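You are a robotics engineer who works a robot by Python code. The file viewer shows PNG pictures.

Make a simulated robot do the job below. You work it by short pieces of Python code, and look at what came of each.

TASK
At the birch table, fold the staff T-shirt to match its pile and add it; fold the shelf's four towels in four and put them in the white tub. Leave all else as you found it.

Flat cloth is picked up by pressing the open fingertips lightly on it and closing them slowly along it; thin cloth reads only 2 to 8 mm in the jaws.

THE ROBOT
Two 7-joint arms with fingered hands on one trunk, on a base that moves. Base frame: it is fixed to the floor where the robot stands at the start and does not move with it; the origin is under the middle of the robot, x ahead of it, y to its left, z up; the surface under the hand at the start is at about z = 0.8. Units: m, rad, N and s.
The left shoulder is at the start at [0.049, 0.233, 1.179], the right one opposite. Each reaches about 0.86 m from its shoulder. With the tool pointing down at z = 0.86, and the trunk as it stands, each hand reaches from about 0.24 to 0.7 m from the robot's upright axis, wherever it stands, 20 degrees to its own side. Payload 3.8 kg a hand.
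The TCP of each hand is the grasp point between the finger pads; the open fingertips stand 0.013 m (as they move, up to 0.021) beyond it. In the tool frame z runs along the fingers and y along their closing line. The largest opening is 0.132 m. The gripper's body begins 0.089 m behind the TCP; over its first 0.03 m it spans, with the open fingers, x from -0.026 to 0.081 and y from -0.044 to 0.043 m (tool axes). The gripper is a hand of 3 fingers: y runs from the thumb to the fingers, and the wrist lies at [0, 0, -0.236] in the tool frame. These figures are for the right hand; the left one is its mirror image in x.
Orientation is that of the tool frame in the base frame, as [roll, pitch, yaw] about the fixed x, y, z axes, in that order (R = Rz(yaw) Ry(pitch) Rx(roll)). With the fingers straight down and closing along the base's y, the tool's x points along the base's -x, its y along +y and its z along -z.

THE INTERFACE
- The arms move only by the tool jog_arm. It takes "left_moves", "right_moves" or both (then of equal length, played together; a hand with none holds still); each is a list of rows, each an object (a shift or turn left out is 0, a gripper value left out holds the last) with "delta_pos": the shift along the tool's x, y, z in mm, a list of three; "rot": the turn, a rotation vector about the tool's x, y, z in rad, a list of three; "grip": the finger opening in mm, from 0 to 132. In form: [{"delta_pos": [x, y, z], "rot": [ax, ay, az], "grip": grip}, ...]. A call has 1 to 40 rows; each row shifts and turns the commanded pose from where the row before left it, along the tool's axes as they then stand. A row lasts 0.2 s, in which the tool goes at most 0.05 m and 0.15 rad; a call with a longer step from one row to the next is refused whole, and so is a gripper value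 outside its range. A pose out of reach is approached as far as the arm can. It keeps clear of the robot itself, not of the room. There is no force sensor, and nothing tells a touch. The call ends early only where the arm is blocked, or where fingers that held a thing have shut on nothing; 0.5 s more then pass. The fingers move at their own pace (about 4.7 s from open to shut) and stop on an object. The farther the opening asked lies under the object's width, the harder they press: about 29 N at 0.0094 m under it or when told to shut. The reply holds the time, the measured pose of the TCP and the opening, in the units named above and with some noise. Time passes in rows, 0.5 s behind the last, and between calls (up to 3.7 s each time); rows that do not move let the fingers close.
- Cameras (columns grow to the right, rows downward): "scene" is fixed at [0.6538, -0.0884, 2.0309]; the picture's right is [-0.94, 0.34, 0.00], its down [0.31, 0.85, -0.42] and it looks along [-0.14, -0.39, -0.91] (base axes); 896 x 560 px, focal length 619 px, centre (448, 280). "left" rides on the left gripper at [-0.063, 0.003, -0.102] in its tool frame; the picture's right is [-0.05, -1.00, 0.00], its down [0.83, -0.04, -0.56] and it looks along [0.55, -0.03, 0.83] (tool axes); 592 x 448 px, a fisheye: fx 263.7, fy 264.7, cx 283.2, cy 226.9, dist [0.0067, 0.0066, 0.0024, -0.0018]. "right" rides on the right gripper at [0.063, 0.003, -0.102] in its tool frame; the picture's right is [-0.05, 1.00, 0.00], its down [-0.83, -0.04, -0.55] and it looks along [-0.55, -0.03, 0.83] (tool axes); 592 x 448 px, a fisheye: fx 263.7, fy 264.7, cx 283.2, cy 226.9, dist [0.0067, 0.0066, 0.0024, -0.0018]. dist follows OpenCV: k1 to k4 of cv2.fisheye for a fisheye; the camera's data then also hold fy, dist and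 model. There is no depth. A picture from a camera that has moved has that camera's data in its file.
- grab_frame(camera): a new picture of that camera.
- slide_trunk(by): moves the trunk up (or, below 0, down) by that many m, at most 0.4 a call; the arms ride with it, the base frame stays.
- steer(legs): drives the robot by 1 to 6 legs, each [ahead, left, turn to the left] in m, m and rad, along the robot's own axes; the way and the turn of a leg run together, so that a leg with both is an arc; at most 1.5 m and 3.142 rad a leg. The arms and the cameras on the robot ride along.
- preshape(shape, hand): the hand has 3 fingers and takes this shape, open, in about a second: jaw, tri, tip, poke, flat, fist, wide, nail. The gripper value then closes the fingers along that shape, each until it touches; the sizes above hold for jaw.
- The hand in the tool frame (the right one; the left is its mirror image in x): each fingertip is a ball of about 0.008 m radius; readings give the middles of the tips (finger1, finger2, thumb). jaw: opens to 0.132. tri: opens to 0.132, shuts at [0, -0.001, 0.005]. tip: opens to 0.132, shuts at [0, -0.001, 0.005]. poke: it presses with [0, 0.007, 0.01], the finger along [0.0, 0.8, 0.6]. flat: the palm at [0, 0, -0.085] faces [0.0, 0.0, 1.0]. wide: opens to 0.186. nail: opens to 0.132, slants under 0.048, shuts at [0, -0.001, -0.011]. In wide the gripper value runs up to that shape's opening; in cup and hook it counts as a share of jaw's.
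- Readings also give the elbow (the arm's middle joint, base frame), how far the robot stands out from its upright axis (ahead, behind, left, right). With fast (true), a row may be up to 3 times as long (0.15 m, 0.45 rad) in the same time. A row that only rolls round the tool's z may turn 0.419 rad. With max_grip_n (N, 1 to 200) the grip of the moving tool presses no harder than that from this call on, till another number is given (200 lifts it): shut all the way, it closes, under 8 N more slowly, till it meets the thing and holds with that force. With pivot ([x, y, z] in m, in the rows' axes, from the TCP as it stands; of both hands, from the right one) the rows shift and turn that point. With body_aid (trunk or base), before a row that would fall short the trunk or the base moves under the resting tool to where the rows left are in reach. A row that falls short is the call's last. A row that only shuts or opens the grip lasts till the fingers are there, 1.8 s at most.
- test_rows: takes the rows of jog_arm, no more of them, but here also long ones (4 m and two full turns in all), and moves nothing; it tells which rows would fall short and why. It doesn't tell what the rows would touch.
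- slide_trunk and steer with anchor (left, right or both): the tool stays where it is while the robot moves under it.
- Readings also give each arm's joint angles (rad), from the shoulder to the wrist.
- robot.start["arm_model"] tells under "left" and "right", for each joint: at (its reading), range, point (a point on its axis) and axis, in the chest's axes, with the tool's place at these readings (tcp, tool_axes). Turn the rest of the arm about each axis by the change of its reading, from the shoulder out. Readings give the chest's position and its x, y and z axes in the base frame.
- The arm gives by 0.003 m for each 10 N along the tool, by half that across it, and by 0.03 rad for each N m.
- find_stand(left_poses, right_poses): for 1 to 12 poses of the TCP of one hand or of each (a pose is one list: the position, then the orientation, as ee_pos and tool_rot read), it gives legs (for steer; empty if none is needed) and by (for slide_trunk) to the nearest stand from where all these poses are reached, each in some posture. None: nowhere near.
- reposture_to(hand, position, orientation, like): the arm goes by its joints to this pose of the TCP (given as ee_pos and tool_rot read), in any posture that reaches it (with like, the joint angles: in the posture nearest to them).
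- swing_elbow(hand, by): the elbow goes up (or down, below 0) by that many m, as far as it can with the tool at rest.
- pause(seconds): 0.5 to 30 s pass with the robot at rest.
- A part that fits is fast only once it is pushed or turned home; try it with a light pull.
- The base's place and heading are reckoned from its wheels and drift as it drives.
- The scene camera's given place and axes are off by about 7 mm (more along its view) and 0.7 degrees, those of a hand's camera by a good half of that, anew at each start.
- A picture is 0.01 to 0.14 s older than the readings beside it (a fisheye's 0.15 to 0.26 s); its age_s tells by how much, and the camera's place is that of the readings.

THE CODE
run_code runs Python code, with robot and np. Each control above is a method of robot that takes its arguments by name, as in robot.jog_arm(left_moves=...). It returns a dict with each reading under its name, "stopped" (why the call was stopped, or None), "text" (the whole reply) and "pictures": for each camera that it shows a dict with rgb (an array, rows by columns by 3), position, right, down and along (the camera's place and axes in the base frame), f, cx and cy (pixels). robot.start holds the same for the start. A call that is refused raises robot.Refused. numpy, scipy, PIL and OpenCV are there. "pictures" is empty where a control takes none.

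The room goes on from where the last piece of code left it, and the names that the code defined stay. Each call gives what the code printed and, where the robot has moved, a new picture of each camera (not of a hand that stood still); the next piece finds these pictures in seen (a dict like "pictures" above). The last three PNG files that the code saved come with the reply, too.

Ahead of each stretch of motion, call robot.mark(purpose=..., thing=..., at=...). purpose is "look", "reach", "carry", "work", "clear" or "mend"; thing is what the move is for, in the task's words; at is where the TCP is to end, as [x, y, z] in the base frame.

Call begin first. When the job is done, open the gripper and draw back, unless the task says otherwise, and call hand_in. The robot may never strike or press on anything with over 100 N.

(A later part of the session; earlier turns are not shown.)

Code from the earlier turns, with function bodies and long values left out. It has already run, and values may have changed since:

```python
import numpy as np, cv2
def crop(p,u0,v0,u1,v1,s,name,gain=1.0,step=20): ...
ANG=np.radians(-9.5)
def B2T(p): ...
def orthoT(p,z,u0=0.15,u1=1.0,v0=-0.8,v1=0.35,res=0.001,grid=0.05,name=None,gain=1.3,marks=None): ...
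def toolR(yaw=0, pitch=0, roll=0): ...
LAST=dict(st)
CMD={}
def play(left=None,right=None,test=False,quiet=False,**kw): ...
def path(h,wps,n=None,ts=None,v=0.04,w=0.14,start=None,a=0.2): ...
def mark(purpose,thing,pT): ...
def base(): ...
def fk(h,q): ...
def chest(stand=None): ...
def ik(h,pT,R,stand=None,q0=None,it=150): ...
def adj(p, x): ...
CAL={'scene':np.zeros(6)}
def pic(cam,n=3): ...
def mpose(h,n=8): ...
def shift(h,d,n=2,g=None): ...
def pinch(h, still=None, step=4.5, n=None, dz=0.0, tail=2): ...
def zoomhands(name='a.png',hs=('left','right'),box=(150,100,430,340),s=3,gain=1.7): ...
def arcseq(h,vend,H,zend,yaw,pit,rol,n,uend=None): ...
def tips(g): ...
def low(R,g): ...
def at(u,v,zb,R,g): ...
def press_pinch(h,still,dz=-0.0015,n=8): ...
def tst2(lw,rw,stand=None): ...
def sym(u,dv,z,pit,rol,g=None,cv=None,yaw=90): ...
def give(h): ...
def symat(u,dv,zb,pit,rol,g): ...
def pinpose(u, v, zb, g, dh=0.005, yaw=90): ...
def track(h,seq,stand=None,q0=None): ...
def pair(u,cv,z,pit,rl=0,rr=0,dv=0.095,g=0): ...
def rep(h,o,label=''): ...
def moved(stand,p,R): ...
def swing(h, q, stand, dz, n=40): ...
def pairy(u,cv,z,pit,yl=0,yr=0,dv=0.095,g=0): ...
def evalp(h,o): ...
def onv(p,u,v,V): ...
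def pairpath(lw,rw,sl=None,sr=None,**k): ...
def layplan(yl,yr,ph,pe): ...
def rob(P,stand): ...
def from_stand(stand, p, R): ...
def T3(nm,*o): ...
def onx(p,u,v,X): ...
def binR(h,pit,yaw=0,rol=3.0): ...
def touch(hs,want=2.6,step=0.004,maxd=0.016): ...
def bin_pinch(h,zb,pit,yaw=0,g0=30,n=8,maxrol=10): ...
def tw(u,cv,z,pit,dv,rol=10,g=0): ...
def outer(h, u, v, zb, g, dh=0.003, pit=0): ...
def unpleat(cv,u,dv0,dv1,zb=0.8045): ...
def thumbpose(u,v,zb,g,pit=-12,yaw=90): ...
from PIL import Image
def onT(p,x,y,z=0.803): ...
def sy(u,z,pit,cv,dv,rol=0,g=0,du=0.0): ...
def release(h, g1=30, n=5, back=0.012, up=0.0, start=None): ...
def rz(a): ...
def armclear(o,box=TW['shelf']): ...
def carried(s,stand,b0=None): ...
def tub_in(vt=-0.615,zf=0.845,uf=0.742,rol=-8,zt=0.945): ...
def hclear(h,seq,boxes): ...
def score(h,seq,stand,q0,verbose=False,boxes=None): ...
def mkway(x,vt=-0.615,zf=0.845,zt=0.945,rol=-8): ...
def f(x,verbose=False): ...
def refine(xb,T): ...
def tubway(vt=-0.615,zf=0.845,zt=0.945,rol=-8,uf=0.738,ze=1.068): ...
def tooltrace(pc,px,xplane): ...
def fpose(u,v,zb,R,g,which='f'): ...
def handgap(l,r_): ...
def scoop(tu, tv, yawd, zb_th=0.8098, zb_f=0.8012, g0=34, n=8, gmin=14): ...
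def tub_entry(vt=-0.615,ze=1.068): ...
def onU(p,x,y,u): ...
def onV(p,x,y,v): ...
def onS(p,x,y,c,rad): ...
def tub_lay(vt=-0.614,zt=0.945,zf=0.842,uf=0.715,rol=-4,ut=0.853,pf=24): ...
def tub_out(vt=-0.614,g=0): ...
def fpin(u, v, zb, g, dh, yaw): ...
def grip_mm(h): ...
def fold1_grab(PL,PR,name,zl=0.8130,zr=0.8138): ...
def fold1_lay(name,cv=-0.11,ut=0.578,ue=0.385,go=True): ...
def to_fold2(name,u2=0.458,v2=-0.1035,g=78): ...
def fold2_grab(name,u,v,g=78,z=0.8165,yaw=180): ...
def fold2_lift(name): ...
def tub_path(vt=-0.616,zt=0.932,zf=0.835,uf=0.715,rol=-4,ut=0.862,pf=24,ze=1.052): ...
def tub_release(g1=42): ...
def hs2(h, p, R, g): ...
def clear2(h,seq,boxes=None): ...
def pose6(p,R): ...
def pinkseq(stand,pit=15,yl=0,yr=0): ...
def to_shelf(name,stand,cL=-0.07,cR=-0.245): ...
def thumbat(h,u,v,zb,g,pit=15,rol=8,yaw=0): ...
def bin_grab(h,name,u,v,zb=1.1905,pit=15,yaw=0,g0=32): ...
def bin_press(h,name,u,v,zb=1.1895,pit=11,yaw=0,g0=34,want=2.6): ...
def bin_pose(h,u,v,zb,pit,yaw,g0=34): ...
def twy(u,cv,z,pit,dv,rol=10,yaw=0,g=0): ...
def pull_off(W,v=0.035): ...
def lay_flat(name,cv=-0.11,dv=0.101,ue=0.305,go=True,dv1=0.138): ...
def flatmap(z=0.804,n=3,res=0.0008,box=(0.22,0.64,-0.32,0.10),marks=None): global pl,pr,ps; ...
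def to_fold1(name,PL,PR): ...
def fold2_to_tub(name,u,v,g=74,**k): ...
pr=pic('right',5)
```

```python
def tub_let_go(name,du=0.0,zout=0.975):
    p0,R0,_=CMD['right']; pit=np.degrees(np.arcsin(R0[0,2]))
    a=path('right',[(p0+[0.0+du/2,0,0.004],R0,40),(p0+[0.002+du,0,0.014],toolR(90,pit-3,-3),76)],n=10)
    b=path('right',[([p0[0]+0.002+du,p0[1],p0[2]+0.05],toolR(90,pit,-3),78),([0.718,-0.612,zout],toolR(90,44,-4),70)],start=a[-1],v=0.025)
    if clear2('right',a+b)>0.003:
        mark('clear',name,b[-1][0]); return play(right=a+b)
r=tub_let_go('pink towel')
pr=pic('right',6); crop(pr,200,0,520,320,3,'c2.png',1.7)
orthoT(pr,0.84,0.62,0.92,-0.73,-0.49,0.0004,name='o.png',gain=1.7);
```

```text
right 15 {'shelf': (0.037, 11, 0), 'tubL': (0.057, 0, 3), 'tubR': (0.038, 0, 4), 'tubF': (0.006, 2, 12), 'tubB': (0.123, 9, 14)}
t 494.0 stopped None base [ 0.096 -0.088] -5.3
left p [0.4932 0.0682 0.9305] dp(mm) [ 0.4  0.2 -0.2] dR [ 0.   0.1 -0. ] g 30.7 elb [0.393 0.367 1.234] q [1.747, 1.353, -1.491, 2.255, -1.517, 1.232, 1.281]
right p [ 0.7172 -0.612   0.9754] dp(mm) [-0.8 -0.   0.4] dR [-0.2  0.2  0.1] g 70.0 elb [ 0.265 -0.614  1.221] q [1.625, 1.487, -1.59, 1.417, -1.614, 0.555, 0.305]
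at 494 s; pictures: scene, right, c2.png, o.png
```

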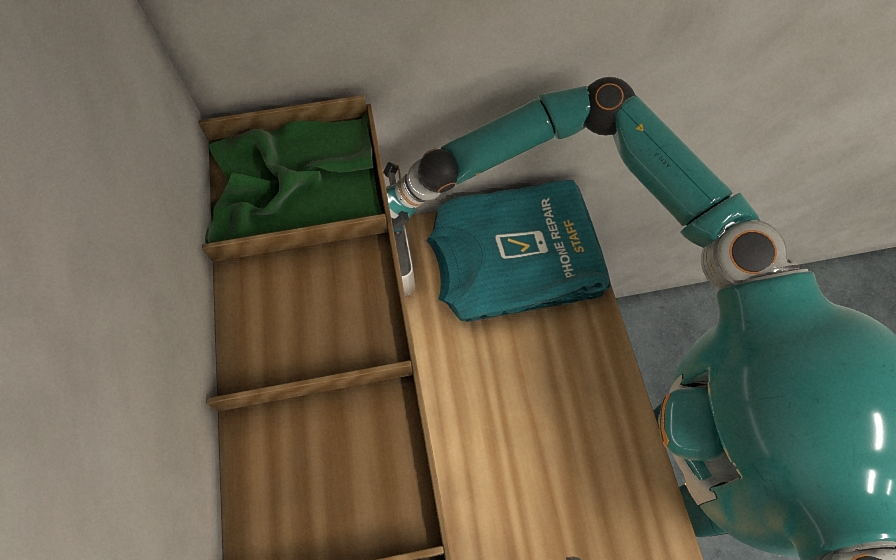

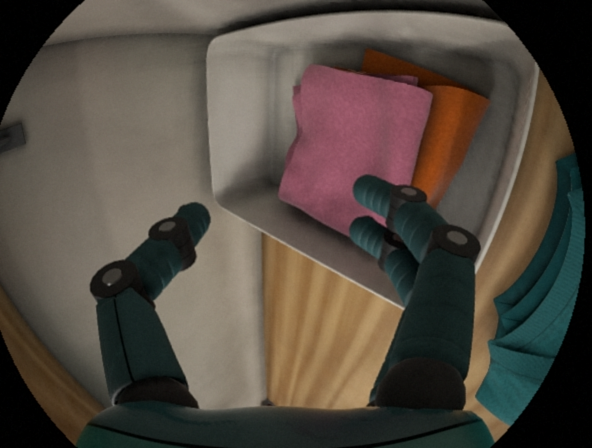

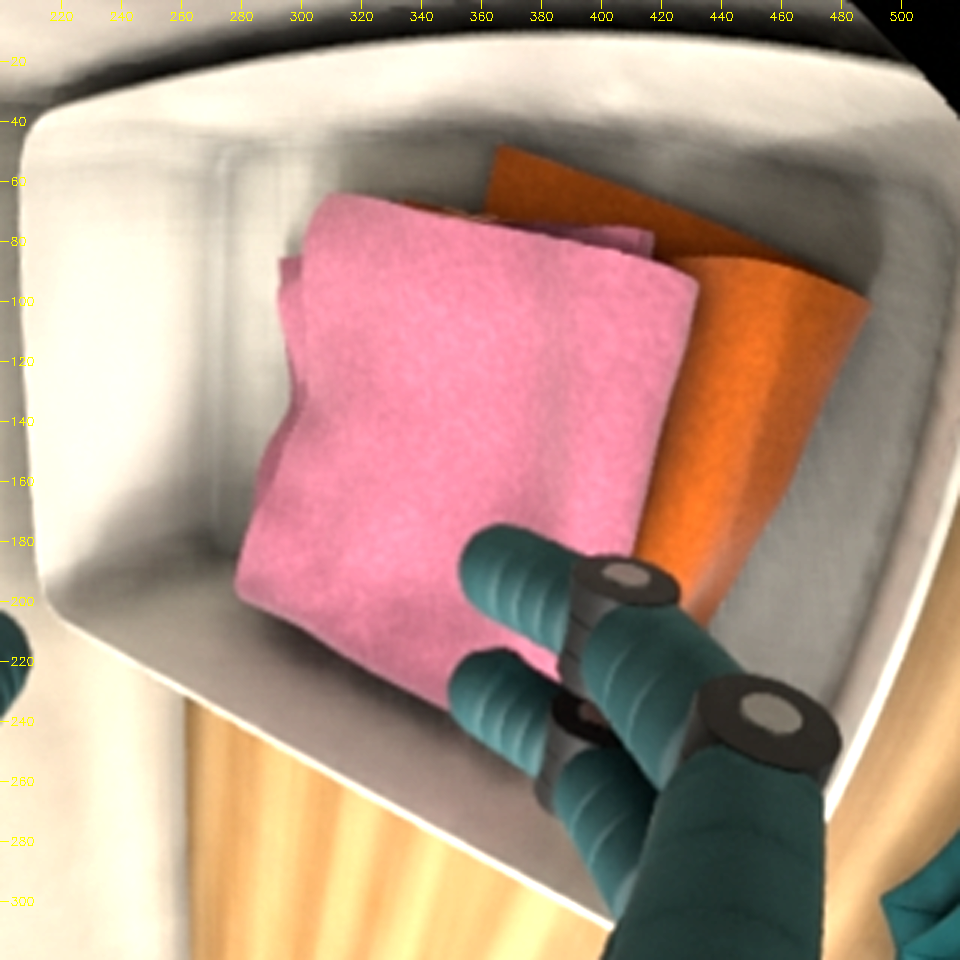

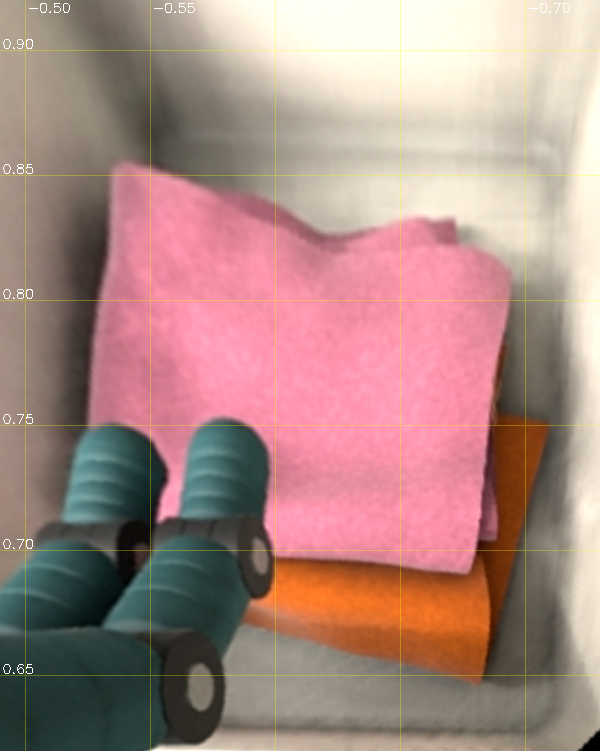

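```python
import inspect
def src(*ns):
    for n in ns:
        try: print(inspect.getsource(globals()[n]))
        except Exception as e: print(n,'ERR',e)
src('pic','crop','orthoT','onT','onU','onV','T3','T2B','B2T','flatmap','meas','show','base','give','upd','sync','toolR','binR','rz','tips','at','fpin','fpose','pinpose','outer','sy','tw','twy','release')
```

```text
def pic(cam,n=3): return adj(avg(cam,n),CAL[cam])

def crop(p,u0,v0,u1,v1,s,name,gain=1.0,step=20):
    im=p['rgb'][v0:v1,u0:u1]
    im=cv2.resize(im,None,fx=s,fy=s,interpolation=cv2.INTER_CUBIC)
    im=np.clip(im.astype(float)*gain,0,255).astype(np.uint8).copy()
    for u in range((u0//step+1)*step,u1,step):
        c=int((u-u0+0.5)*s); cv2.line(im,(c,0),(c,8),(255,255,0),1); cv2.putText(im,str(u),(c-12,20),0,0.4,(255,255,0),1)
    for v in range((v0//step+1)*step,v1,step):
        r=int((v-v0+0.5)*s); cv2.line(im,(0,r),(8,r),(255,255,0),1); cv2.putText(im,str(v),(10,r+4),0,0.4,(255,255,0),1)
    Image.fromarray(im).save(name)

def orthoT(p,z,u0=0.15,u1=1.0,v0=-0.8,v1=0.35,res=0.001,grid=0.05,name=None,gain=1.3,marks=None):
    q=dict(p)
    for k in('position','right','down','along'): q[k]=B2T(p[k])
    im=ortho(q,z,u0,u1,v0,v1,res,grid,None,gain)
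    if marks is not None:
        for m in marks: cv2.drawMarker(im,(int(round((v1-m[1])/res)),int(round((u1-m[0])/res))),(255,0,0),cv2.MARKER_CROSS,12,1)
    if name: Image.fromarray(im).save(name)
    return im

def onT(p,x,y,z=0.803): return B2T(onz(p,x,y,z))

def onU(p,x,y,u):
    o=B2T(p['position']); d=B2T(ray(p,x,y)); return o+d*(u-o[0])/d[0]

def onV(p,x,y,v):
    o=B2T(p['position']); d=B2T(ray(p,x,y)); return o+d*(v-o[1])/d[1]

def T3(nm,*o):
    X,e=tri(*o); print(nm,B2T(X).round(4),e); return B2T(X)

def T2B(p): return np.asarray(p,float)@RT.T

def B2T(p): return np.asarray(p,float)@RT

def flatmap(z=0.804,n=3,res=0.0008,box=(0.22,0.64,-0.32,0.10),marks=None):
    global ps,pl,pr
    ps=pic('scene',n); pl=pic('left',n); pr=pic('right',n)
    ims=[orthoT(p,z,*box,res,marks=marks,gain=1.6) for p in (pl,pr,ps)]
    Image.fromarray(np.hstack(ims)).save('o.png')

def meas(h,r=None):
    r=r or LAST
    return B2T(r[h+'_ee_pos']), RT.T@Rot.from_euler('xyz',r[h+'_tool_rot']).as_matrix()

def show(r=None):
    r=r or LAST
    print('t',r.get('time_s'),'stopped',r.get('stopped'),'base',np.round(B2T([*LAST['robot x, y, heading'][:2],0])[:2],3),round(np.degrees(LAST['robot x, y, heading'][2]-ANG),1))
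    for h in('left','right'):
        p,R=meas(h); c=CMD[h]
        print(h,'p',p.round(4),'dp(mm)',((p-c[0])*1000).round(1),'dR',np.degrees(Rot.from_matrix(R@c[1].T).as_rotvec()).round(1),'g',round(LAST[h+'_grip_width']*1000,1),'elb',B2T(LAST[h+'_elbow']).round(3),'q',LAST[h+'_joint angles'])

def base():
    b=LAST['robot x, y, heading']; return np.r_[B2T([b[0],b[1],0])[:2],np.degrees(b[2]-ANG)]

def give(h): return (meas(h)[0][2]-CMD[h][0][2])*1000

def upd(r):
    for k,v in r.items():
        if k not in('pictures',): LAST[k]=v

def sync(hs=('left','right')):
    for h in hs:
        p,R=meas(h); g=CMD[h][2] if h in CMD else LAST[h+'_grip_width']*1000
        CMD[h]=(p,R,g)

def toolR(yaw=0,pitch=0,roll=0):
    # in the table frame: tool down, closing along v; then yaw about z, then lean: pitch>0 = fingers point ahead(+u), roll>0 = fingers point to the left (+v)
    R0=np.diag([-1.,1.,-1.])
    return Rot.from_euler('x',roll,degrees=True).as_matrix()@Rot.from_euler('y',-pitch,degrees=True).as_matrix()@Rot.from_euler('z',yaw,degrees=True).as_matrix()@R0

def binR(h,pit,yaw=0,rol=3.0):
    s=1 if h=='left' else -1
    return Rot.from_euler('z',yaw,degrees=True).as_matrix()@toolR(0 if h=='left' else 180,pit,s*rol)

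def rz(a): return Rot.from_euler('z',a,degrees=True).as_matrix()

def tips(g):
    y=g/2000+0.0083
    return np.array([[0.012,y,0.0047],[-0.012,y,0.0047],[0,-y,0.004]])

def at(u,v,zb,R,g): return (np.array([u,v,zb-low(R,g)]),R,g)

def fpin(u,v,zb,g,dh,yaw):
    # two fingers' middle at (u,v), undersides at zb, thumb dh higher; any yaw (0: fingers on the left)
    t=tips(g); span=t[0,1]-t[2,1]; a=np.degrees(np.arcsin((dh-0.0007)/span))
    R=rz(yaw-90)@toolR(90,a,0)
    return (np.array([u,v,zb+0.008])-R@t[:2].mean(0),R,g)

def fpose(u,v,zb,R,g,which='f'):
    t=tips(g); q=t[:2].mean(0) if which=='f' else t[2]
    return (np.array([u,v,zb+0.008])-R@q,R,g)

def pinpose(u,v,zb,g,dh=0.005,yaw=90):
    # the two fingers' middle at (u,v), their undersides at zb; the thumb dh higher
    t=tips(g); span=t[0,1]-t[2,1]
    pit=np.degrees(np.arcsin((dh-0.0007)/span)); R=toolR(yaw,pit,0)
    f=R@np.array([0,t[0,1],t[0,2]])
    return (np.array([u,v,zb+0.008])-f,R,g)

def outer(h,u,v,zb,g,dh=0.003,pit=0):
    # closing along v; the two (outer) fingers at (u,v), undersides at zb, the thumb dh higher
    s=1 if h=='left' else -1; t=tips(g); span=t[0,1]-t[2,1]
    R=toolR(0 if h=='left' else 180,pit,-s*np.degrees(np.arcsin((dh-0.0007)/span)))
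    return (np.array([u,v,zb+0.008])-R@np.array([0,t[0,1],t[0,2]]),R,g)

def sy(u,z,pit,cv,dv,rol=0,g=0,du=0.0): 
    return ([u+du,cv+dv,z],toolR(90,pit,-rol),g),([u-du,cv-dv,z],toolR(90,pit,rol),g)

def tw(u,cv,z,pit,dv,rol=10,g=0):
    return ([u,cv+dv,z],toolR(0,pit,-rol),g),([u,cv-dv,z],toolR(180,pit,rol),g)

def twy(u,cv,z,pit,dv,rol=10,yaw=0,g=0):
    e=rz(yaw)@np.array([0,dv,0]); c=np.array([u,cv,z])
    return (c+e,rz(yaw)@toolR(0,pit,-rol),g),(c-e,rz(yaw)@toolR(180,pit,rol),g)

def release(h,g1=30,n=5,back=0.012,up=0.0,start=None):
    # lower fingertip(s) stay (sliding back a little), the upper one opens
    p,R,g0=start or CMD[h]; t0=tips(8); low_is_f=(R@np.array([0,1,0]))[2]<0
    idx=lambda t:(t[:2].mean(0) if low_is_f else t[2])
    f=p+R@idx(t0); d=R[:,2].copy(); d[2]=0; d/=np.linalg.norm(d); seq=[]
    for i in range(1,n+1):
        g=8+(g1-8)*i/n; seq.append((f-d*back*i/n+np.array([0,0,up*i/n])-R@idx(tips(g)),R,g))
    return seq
at 494 s; pictures: none, as the robot has not moved
```

```python
ps=pic('scene',5); pl=pic('left',3); pr=pic('right',3)
Image.fromarray(ps['rgb']).save('a.png')
orthoT(ps,1.197,0.6,1.0,-0.8,-0.2,0.0006,name='b.png')
Image.fromarray(np.hstack([pl['rgb'],pr['rgb']])).save('c.png')
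```

```text
at 494 s; pictures: a.png, b.png, c.png
```

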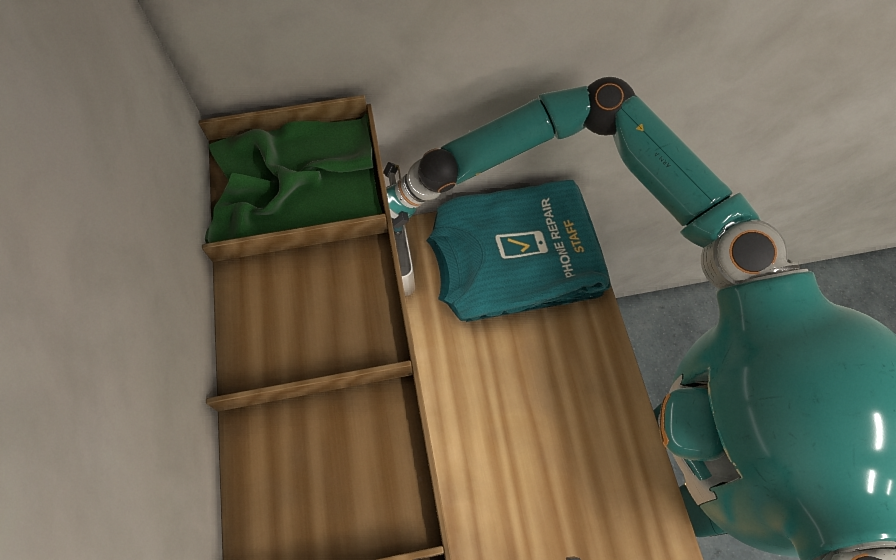

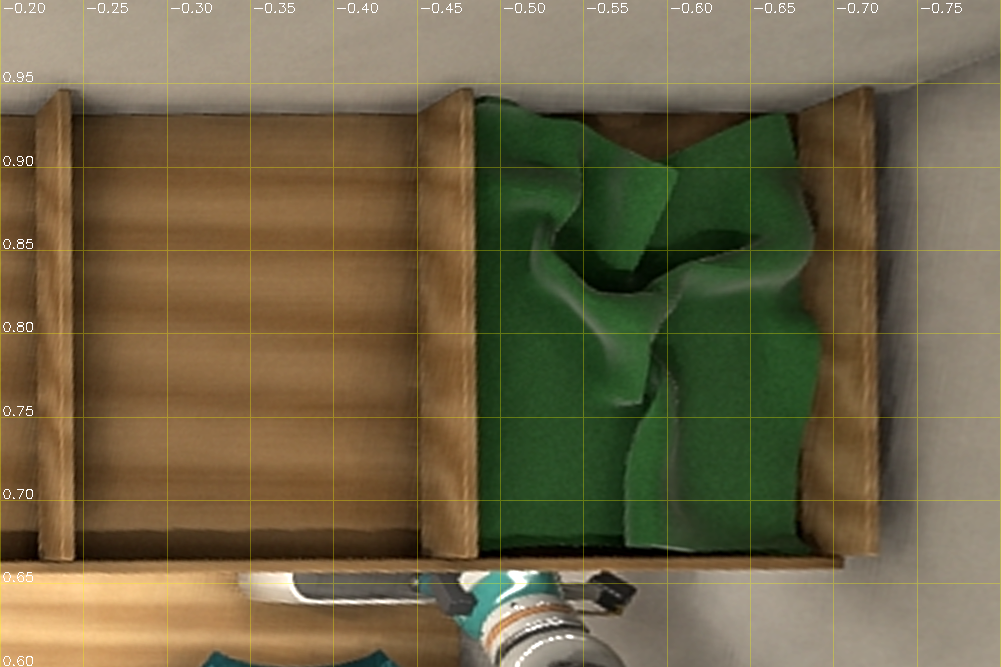

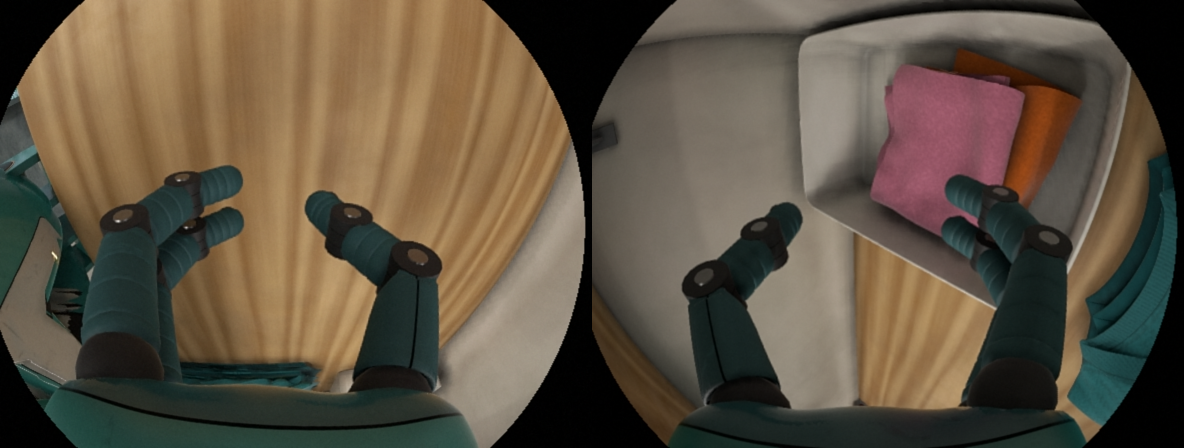

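```python
crop(ps,600,330,896,560,4,'a.png',gain=1.8)
def sh(h,stand):
    pc,Rc=chest(stand); p,R,pts,axs=fk(h,LAST[h+'_joint angles']); return (pts@Rc.T+pc)
print(sh('left',None)[:2].round(3),sh('right',None)[:2].round(3))
qL0=np.array([1.9,0.9,-1.3,0.9,-1.1,1.5,0.2])
qs=np.array(LAST['left_joint angles'])
for yw in(-10,-15,-20,-25,-30):
    for sv in(-0.30,-0.33,-0.36,-0.39):
        st=(0.09,sv,yw); row=[]
        for hy in(0,-15):
            P=[bin_pose('left',0.70,-0.53,1.1895,11,hy),thumbat('left',0.70,-0.545,1.1912,14,rol=14,yaw=hy)]
            for p in P:
                best=None
                for q0 in(qs,qL0):
                    q,e,pts=ik('left',p[0],p[1],st,q0)
                    if best is None or e<best[1]: best=(q,e,pts)
                row.append((round(best[1],4),round(best[0][3],2)))
        print(st,row,'R shoulder',sh('right',st)[1].round(2))
```

```text
[[0.137 0.084 1.153]
 [0.167 0.143 1.171]] [[ 0.105 -0.262  1.153]
 [ 0.124 -0.327  1.168]]
(0.09, -0.3, -10) [(np.float64(0.0797), np.float64(0.4)), (np.float64(0.0932), np.float64(0.37)), (np.float64(0.071), np.float64(0.42)), (np.float64(0.0783), np.float64(0.37))] R shoulder [ 0.1  -0.54  1.17]
(0.09, -0.33, -10) [(np.float64(0.063), np.float64(0.39)), (np.float64(0.0754), np.float64(0.36)), (np.float64(0.0511), np.float64(0.48)), (np.float64(0.0596), np.float64(0.4))] R shoulder [ 0.1  -0.57  1.17]
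(0.09, -0.36, -10) [(np.float64(0.0467), np.float64(0.4)), (np.float64(0.0582), np.float64(0.36)), (np.float64(0.0406), np.float64(0.05)), (np.float64(0.041), np.float64(0.45))] R shoulder [ 0.1  -0.6   1.17]
(0.09, -0.39, -10) [(np.float64(0.0297), np.float64(0.47)), (np.float64(0.0414), np.float64(0.37)), (np.float64(0.0249), np.float64(0.35)), (np.float64(0.027), np.float64(0.35))] R shoulder [ 0.1  -0.63  1.17]
(0.09, -0.3, -15) [(np.float64(0.0646), np.float64(0.35)), (np.float64(0.0723), np.float64(0.47)), (np.float64(0.0552), np.float64(0.42)), (np.float64(0.0628), np.float64(0.35))] R shoulder [ 0.08 -0.54  1.17]
(0.09, -0.33, -15) [(np.float64(0.0476), np.float64(0.36)), (np.float64(0.0549), np.float64(0.48)), (np.float64(0.0359), np.float64(0.48)), (np.float64(0.0441), np.float64(0.4))] R shoulder [ 0.08 -0.57  1.17]
(0.09, -0.36, -15) [(np.float64(0.0303), np.float64(0.42)), (np.float64(0.0425), np.float64(0.35)), (np.float64(0.0238), np.float64(0.35)), (np.float64(0.0251), np.float64(0.47))] R shoulder [ 0.08 -0.6   1.17]
(0.09, -0.39, -15) [(np.float64(0.0165), np.float64(0.05)), (np.float64(0.0253), np.float64(0.38)), (np.float64(0.0087), np.float64(0.35)), (np.float64(0.0111), np.float64(0.35))] R shoulder [ 0.08 -0.63  1.17]
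(0.09, -0.3, -20) [(np.float64(0.0483), np.float64(0.35)), (np.float64(0.0564), np.float64(0.48)), (np.float64(0.0388), np.float64(0.43)), (np.float64(0.0468), np.float64(0.35))] R shoulder [ 0.06 -0.54  1.17]
(0.09, -0.33, -20) [(np.float64(0.0311), np.float64(0.36)), (np.float64(0.0439), np.float64(0.35)), (np.float64(0.0234), np.float64(0.35)), (np.float64(0.028), np.float64(0.4))] R shoulder [ 0.06 -0.57  1.17]
(0.09, -0.36, -20) [(np.float64(0.0141), np.float64(0.43)), (np.float64(0.0264), np.float64(0.35)), (np.float64(0.0073), np.float64(0.32)), (np.float64(0.0116), np.float64(0.35))] R shoulder [ 0.06 -0.6   1.17]
(0.09, -0.39, -20) [(np.float64(0.0001), np.float64(0.35)), (np.float64(0.0092), np.float64(0.38)), (np.float64(0.0001), np.float64(0.55)), (np.float64(0.0), np.float64(0.5))] R shoulder [ 0.06 -0.63  1.17]
(0.09, -0.3, -25) [(np.float64(0.0318), np.float64(0.35)), (np.float64(0.0459), np.float64(0.35)), (np.float64(0.0215), np.float64(0.47)), (np.float64(0.0305), np.float64(0.36))] R shoulder [ 0.04 -0.53  1.17]
(0.09, -0.33, -25) [(np.float64(0.014), np.float64(0.41)), (np.float64(0.0277), np.float64(0.35)), (np.float64(0.0065), np.float64(0.31)), (np.float64(0.0126), np.float64(0.35))] R shoulder [ 0.04 -0.56  1.17]
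(0.09, -0.36, -25) [(np.float64(0.0001), np.float64(0.39)), (np.float64(0.0093), np.float64(0.42)), (np.float64(0.0), np.float64(0.58)), (np.float64(0.0), np.float64(0.49))] R shoulder [ 0.04 -0.59  1.17]
(0.09, -0.39, -25) [(np.float64(0.0), np.float64(0.71)), (np.float64(0.0), np.float64(0.54)), (np.float64(0.0), np.float64(0.8)), (np.float64(0.0), np.float64(0.77))] R shoulder [ 0.04 -0.62  1.17]
(0.09, -0.3, -30) [(np.float64(0.015), np.float64(0.37)), (np.float64(0.0294), np.float64(0.35)), (np.float64(0.0068), np.float64(0.07)), (np.float64(0.0133), np.float64(0.41))] R shoulder [ 0.02 -0.53  1.17]
(0.09, -0.33, -30) [(np.float64(0.0001), np.float64(0.41)), (np.float64(0.0109), np.float64(0.37)), (np.float64(0.0), np.float64(0.59)), (np.float64(0.0), np.float64(0.47))] R shoulder [ 0.02 -0.56  1.17]
(0.09, -0.36, -30) [(np.float64(0.0), np.float64(0.72)), (np.float64(0.0), np.float64(0.53)), (np.float64(0.0), np.float64(0.82)), (np.float64(0.0), np.float64(0.77))] R shoulder [ 0.02 -0.59  1.17]
(0.09, -0.39, -30) [(np.float64(0.0), np.float64(0.91)), (np.float64(0.0), np.float64(0.8)), (np.float64(0.0), np.float64(0.98)), (np.float64(0.0), np.float64(0.96))] R shoulder [ 0.02 -0.62  1.17]
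at 494 s; pictures: a.png
```

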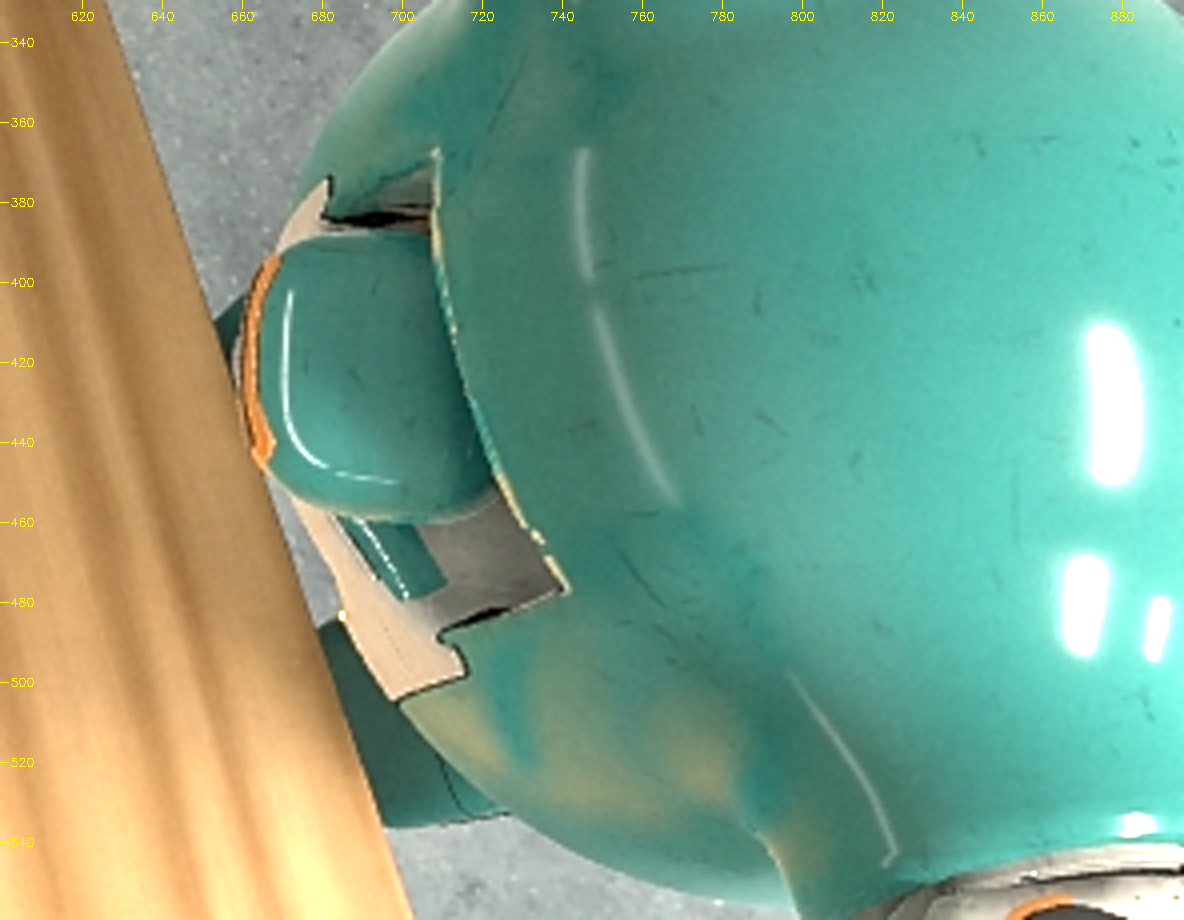

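```python
s0=robot.start['pictures']['scene']
Image.fromarray(np.clip(s0['rgb'].astype(float)*1.5,0,255).astype(np.uint8)).save('a.png')
print(robot.start['stands out'] if 'stands out' in robot.start else None)
orthoT(ps,0.2,-0.4,0.5,-0.8,0.4,0.0012,name='b.png',gain=2.2,marks=[base()[:2]])
crop(pl,0,40,200,448,3,'c.png',gain=2.0)
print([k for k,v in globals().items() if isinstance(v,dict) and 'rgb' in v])
```

```text
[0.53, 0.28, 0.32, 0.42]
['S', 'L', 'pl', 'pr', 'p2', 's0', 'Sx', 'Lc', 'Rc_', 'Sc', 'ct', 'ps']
at 494 s; pictures: a.png, b.png, c.png
```

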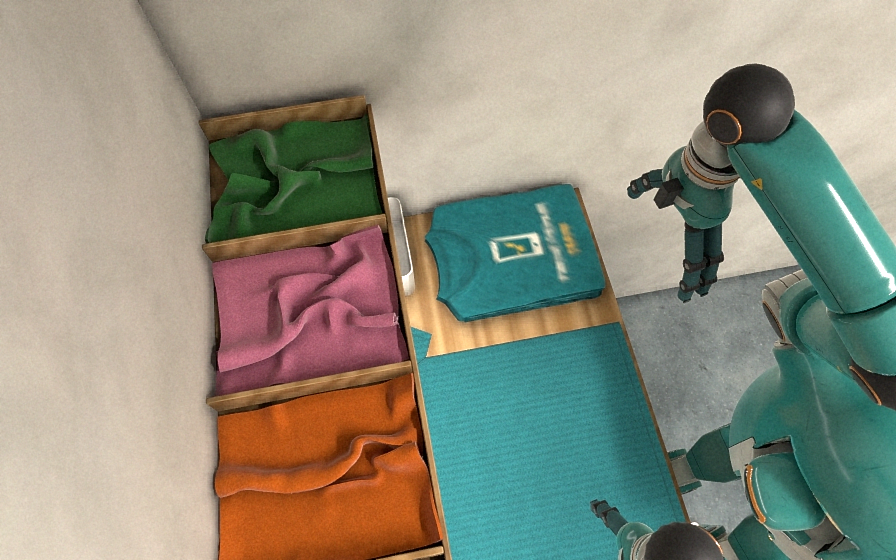

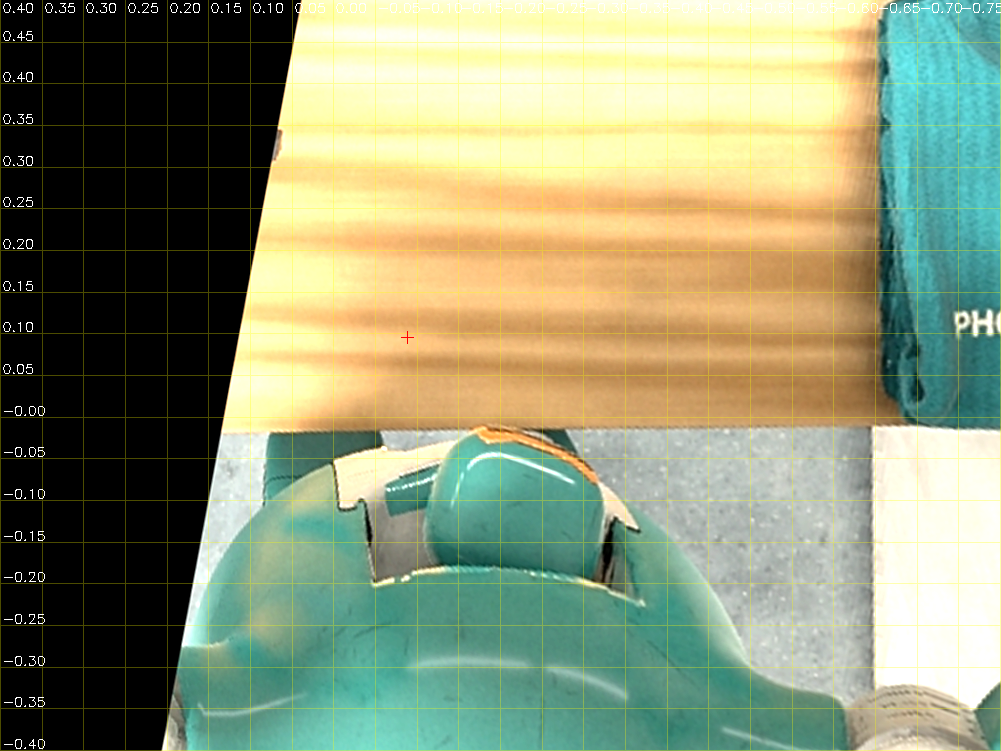

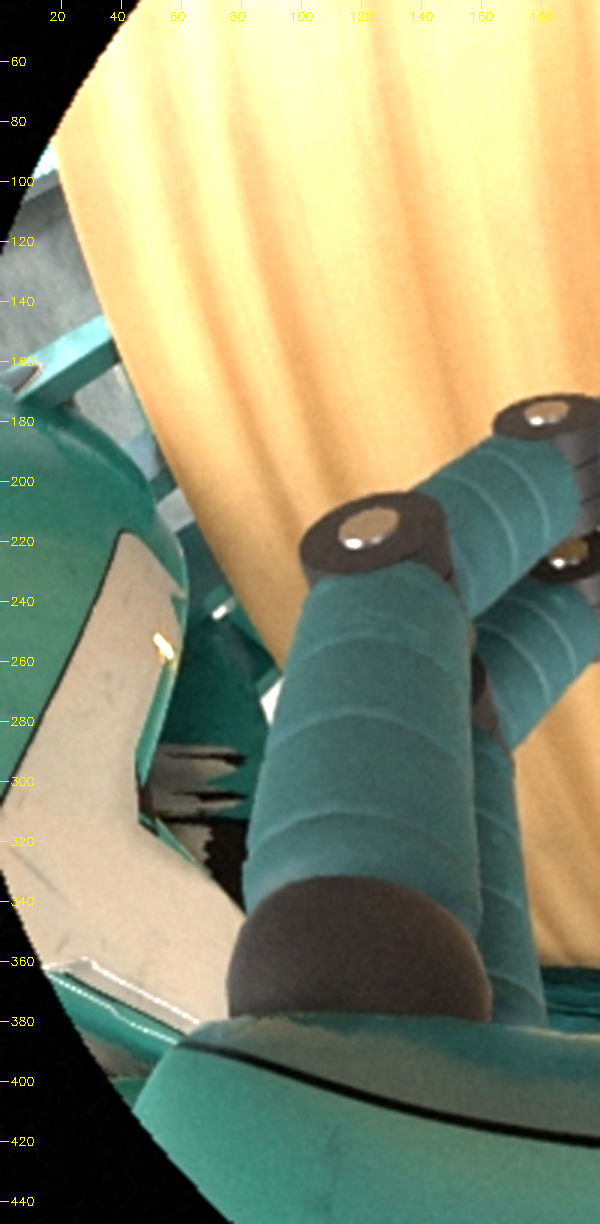

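```python
a=orthoT(ps,0.79,-0.15,0.35,-0.45,0.15,0.001,gain=1.8,marks=[base()[:2]])
b=orthoT(adj(s0,CAL['scene']),0.79,-0.15,0.35,-0.45,0.15,0.001,gain=1.8,marks=[[0,0]])
Image.fromarray(np.hstack([a,b])).save('a.png')
for k in('S','L','Sx','Lc','Rc_','Sc','ct','p2'):
    print(k,globals()[k]['rgb'].shape,B2T(globals()[k]['position']).round(2))
Image.fromarray(np.hstack([np.clip(robot.start['pictures'][h]['rgb']*1.6,0,255).astype(np.uint8) for h in('left','right')])).save('b.png')
print(ANG)
```

```text
S (560, 896, 3) [0.66 0.02 2.03]
L (448, 592, 3) [0.5  0.07 1.25]
Sx (560, 896, 3) [0.66 0.02 2.03]
Lc (448, 592, 3) [ 0.52 -0.03  1.21]
Rc_ (448, 592, 3) [ 0.53 -0.22  1.21]
Sc (560, 896, 3) [0.66 0.02 2.03]
ct (448, 592, 3) [-0.06 -0.01 -0.11]
p2 (448, 592, 3) [ 0.34 -0.18  1.  ]
-0.16580627893946132
at 494 s; pictures: a.png, b.png
```

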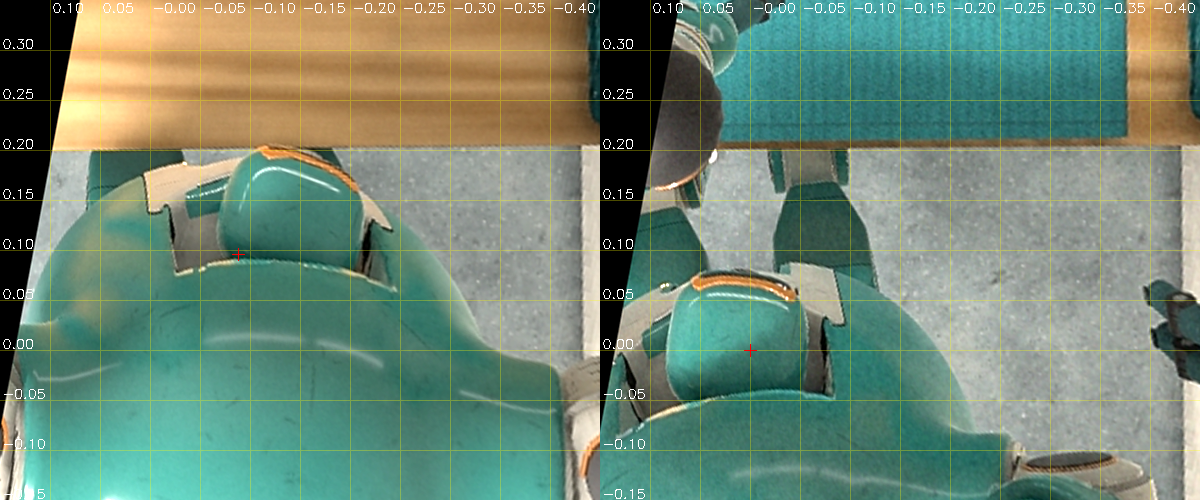

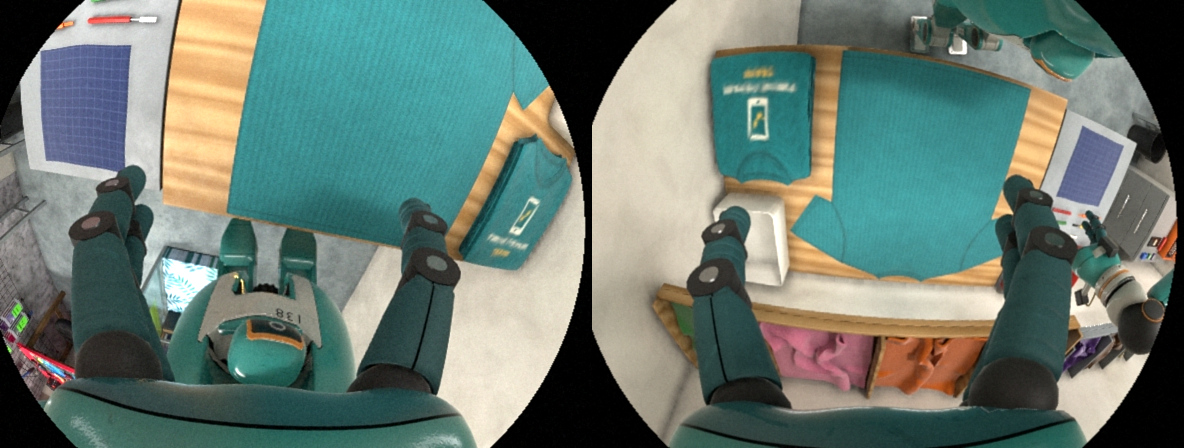

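```python
S1=(0.085,-0.345,-30); b0=base()
qR=np.array(LAST['right_joint angles']); qL=np.array(LAST['left_joint angles'])
def rpath(end):
    return path('right',[([0.69,-0.55,1.0],rz(5)@toolR(90,44),50),([0.60,-0.40,1.06],rz(10)@toolR(100,30),30),([0.55,-0.27,1.17],toolR(145,24),30),end])
for (u,v,z,pit,yw) in [(0.58,-0.61,1.285,28,0),(0.58,-0.61,1.285,28,-15),(0.60,-0.62,1.285,30,0),(0.60,-0.62,1.285,30,15),(0.55,-0.58,1.285,28,0),(0.62,-0.62,1.285,36,0),(0.60,-0.60,1.285,30,0)]:
    E=(np.array([u,v,z]),rz(yw)@toolR(180,pit),30)
    e0=carried(E,b0,S1)
    seq=rpath(e0); o=track('right',seq,None,qR); q=o[-1][0]
    q1,e,pts=ik('right',E[0],E[1],S1,q)
    s=f'{(u,v,z,pit,yw)} e0 {e0[0].round(3)} err {max(x[1] for x in o):.4f} elb {pts[3].round(3)} q {q1.round(2)}'
    for dz in(-0.05,-0.1):
        q2=swing('right',q1,S1,dz); s+=f' | {dz}: {ik("right",E[0],E[1],S1,q2)[2][3].round(3)} q2,6 {q2[[1,5]].round(2)}'
    print(s)
```

```text
(0.58, -0.61, 1.285, 28, 0) e0 [ 0.656 -0.122  1.285] err 0.0002 elb [ 0.227 -0.728  1.363] q [ 2.35  0.7  -1.26  1.13 -1.35  1.55 -1.07] | -0.05: [ 0.263 -0.726  1.311] q2,6 [0.58 1.81] | -0.1: [ 0.288 -0.709  1.277] q2,6 [0.45 1.98]
(0.58, -0.61, 1.285, 28, -15) e0 [ 0.656 -0.122  1.285] err 0.0001 elb [ 0.231 -0.71   1.373] q [ 2.4   0.65 -1.32  1.12 -1.4   1.6  -0.8 ] | -0.05: [ 0.267 -0.712  1.321] q2,6 [0.55 1.85] | -0.1: [ 0.285 -0.701  1.294] q2,6 [0.46 1.97]
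(0.6, -0.62, 1.285, 30, 0) e0 [ 0.678 -0.123  1.285] err 0.0003 elb [ 0.234 -0.724  1.359] q [ 2.33  0.68 -1.26  1.06 -1.38  1.52 -1.12] | -0.05: [ 0.267 -0.722  1.309] q2,6 [0.56 1.76] | -0.1: [ 0.298 -0.695  1.266] q2,6 [0.38 1.98]
(0.6, -0.62, 1.285, 30, 15) e0 [ 0.678 -0.123  1.285] err 0.0003 elb [ 0.236 -0.733  1.348] q [ 2.29  0.69 -1.2   1.01 -1.3   1.52 -1.42] | -0.05: [ 0.271 -0.726  1.296] q2,6 [0.55 1.77] | -0.1: [ 0.298 -0.697  1.261] q2,6 [0.37 1.97]
(0.55, -0.58, 1.285, 28, 0) e0 [ 0.616 -0.108  1.285] err 0.0003 elb [ 0.215 -0.735  1.371] q [ 2.37  0.74 -1.24  1.3  -1.33  1.56 -0.93] | -0.05: [ 0.253 -0.736  1.319] q2,6 [0.63 1.8 ] | -0.1: [ 0.278 -0.722  1.285] q2,6 [0.51 1.97]
(0.62, -0.62, 1.285, 36, 0) e0 [ 0.696 -0.115  1.285] err 0.0003 elb [ 0.233 -0.732  1.353] q [ 2.31  0.69 -1.26  1.12 -1.44  1.4  -1.08] | -0.05: [ 0.264 -0.731  1.303] q2,6 [0.59 1.64] | -0.1: [ 0.3   -0.699  1.251] q2,6 [0.37 1.89]
(0.6, -0.6, 1.285, 30, 0) e0 [ 0.67  -0.105  1.285] err 0.0003 elb [ 0.238 -0.716  1.361] q [ 2.35  0.65 -1.26  1.07 -1.38  1.51 -1.08] | -0.05: [ 0.271 -0.713  1.31 ] q2,6 [0.53 1.76] | -0.1: [ 0.3   -0.688  1.269] q2,6 [0.36 1.97]
at 494 s; pictures: none, as the robot has not moved
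```

```python
for S1 in[(0.085,-0.345,-30),(0.085,-0.315,-36)]:
  print(S1,'left q4',[round(ik('left',p[0],p[1],S1,qL0)[0][3],2) for p in (bin_pose('left',0.70,-0.53,1.1895,11,-12),thumbat('left',0.70,-0.545,1.1912,14,rol=14,yaw=-12))])
  for (u,v,z,pit,yw) in [(0.58,-0.61,1.285,28,-15),(0.60,-0.60,1.285,26,-10),(0.56,-0.58,1.285,20,-10)]:
    E=(np.array([u,v,z]),rz(yw)@toolR(180,pit),30)
    e0=carried(E,b0,S1)
    seq=rpath(e0); o=track('right',seq,None,qR); q=o[-1][0]
    q1,e,pts=ik('right',E[0],E[1],S1,q)
    s=f'{(u,v,z,pit,yw)} elb {pts[3].round(3)} q {q1.round(2)}'
    for dz in(0.03,0.05,0.08):
        q2=swing('right',q1,S1,dz); s+=f'\n     | {dz}: {ik("right",E[0],E[1],S1,q2)[2][3].round(3)} q {q2.round(2)}'
    print(s)
S1=(0.085,-0.345,-30)
for (u,v,z,R) in [(0.50,-0.35,1.0,toolR(90,30)),(0.50,-0.30,1.0,rz(15)@toolR(90,40)),(0.52,-0.35,1.05,rz(10)@toolR(120,45)),(0.55,-0.35,1.08,rz(10)@toolR(150,45)),(0.55,-0.40,1.10,rz(20)@toolR(150,50)),(0.55,-0.30,1.05,rz(25)@toolR(110,55))]:
    E=(np.array([u,v,z]),R,30); e0=carried(E,b0,S1)
    seq=path('right',[([0.69,-0.55,1.0],rz(5)@toolR(90,44),50),([0.60,-0.36,1.04],rz(14)@toolR(100,36),30),e0]); o=track('right',seq,None,qR); q=o[-1][0]
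    q1,e,pts=ik('right',E[0],E[1],S1,q)
    print((u,v,z),e0[0].round(2),round(max(x[1] for x in o),4),pts[3].round(3),pts[5].round(2),q1.round(2))
```

```text
(0.085, -0.345, -30) left q4 [np.float64(0.65), np.float64(0.54)]
(0.58, -0.61, 1.285, 28, -15) elb [ 0.231 -0.71   1.373] q [ 2.4   0.65 -1.32  1.12 -1.4   1.6  -0.8 ]
     | 0.03: [ 0.211 -0.694  1.405] q [ 2.55  0.67 -1.62  1.12 -1.16  1.44 -0.84]
     | 0.05: [ 0.198 -0.677  1.424] q [ 2.65  0.65 -1.83  1.12 -0.99  1.34 -0.9 ]
     | 0.08: [ 0.18  -0.628  1.454] q [ 2.84  0.55 -2.26  1.11 -0.58  1.17 -1.08]
(0.6, -0.6, 1.285, 26, -10) elb [ 0.249 -0.686  1.368] q [ 2.4   0.56 -1.31  0.93 -1.38  1.61 -0.97]
     | 0.03: [ 0.229 -0.67   1.399] q [ 2.55  0.57 -1.66  0.93 -1.07  1.45 -1.02]
     | 0.05: [ 0.217 -0.65   1.419] q [ 2.66  0.55 -1.93  0.93 -0.83  1.35 -1.1 ]
     | 0.08: [ 0.204 -0.585  1.444] q [ 2.86  0.38 -2.53  0.92 -0.2   1.21 -1.36]
(0.56, -0.58, 1.285, 20, -10) elb [ 0.241 -0.688  1.376] q [ 2.42  0.59 -1.29  1.01 -1.3   1.71 -0.89]
     | 0.03: [ 0.22  -0.673  1.407] q [ 2.57  0.6  -1.62  1.01 -1.03  1.56 -0.96]
     | 0.05: [ 0.206 -0.654  1.427] q [ 2.68  0.58 -1.87  1.01 -0.82  1.46 -1.03]
     | 0.08: [ 0.186 -0.584  1.457] q [ 2.91  0.42 -2.48  1.   -0.22  1.3  -1.31]
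(0.085, -0.315, -36) left q4 [np.float64(0.71), np.float64(0.59)]
(0.58, -0.61, 1.285, 28, -15) elb [ 0.216 -0.667  1.367] q [ 2.4   0.54 -1.31  0.95 -1.4   1.57 -0.95]
     | 0.03: [ 0.197 -0.649  1.399] q [ 2.55  0.56 -1.66  0.95 -1.09  1.41 -1.01]
     | 0.05: [ 0.188 -0.63   1.418] q [ 2.65  0.54 -1.9   0.95 -0.87  1.32 -1.07]
     | 0.08: [ 0.179 -0.561  1.444] q [ 2.87  0.37 -2.51  0.94 -0.21  1.16 -1.35]
(0.6, -0.6, 1.285, 26, -10) elb [ 0.237 -0.634  1.361] q [ 2.41  0.42 -1.3   0.71 -1.37  1.6  -1.14]
     | 0.03: [ 0.22  -0.614  1.392] q [ 2.57  0.43 -1.79  0.71 -0.9   1.43 -1.22]
     | 0.05: [ 0.212 -0.583  1.411] q [ 2.7   0.36 -2.24  0.71 -0.45  1.33 -1.36]
     | 0.08: [ 0.211 -0.559  1.416] q [ 2.77  0.29 -2.52  0.7  -0.14  1.3  -1.46]
(0.56, -0.58, 1.285, 20, -10) elb [ 0.226 -0.643  1.371] q [ 2.43  0.47 -1.29  0.83 -1.3   1.7  -1.06]
     | 0.03: [ 0.206 -0.624  1.402] q [ 2.58  0.48 -1.7   0.83 -0.93  1.54 -1.13]
     | 0.05: [ 0.196 -0.6    1.422] q [ 2.7   0.45 -2.02  0.83 -0.63  1.45 -1.23]
     | 0.08: [ 0.19  -0.549  1.436] q [ 2.85  0.31 -2.53  0.82 -0.1   1.36 -1.45]
(0.5, -0.35, 1.0) [0.47 0.08 1.  ] 0.0002 [ 0.317 -0.636  1.265] [ 0.38 -0.35  1.2 ] [ 2.15  0.25 -1.43  1.8  -1.86  1.31  1.58]
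(0.5, -0.3, 1.0) [0.45 0.13 1.  ] 0.0001 [ 0.323 -0.63   1.246] [ 0.35 -0.34  1.18] [ 2.1   0.21 -1.43  1.88 -2.12  1.22  1.52]
(0.52, -0.35, 1.05) [0.49 0.09 1.05] 0.0001 [ 0.302 -0.665  1.286] [ 0.36 -0.38  1.22] [ 2.18  0.37 -1.43  1.96 -2.11  1.2   1.06]
(0.55, -0.35, 1.08) [0.52 0.1  1.08] 0.0001 [ 0.294 -0.656  1.313] [ 0.39 -0.38  1.25] [ 2.27  0.38 -1.46  1.83 -1.99  1.11  0.43]
(0.55, -0.4, 1.1) [0.54 0.06 1.1 ] 0.0001 [ 0.261 -0.73   1.309] [ 0.38 -0.46  1.25] [ 2.19  0.62 -1.47  1.98 -2.06  0.91  0.25]
(0.55, -0.3, 1.05) [0.5  0.15 1.05] 0.0001 [ 0.314 -0.669  1.244] [ 0.37 -0.38  1.19] [ 2.06  0.32 -1.43  1.9  -2.38  1.    1.08]
at 494 s; pictures: none, as the robot has not moved
```

```python
L0=adj(robot.start['pictures']['left'],CAL['left']); R0_=adj(robot.start['pictures']['right'],CAL['right']); S0=adj(s0,CAL['scene'])
print(B2T(L0['position']).round(3),B2T(R0_['position']).round(3))
crop(L0,160,190,380,340,4,'a.png',gain=2.0)
crop(R0_,290,0,540,110,4,'b.png',gain=2.0)
crop(S0,650,400,800,560,5,'c.png',gain=2.0)
```

```text
[0.5   0.071 1.247] [ 0.27  -0.292  1.472]
at 494 s; pictures: a.png, b.png, c.png
```

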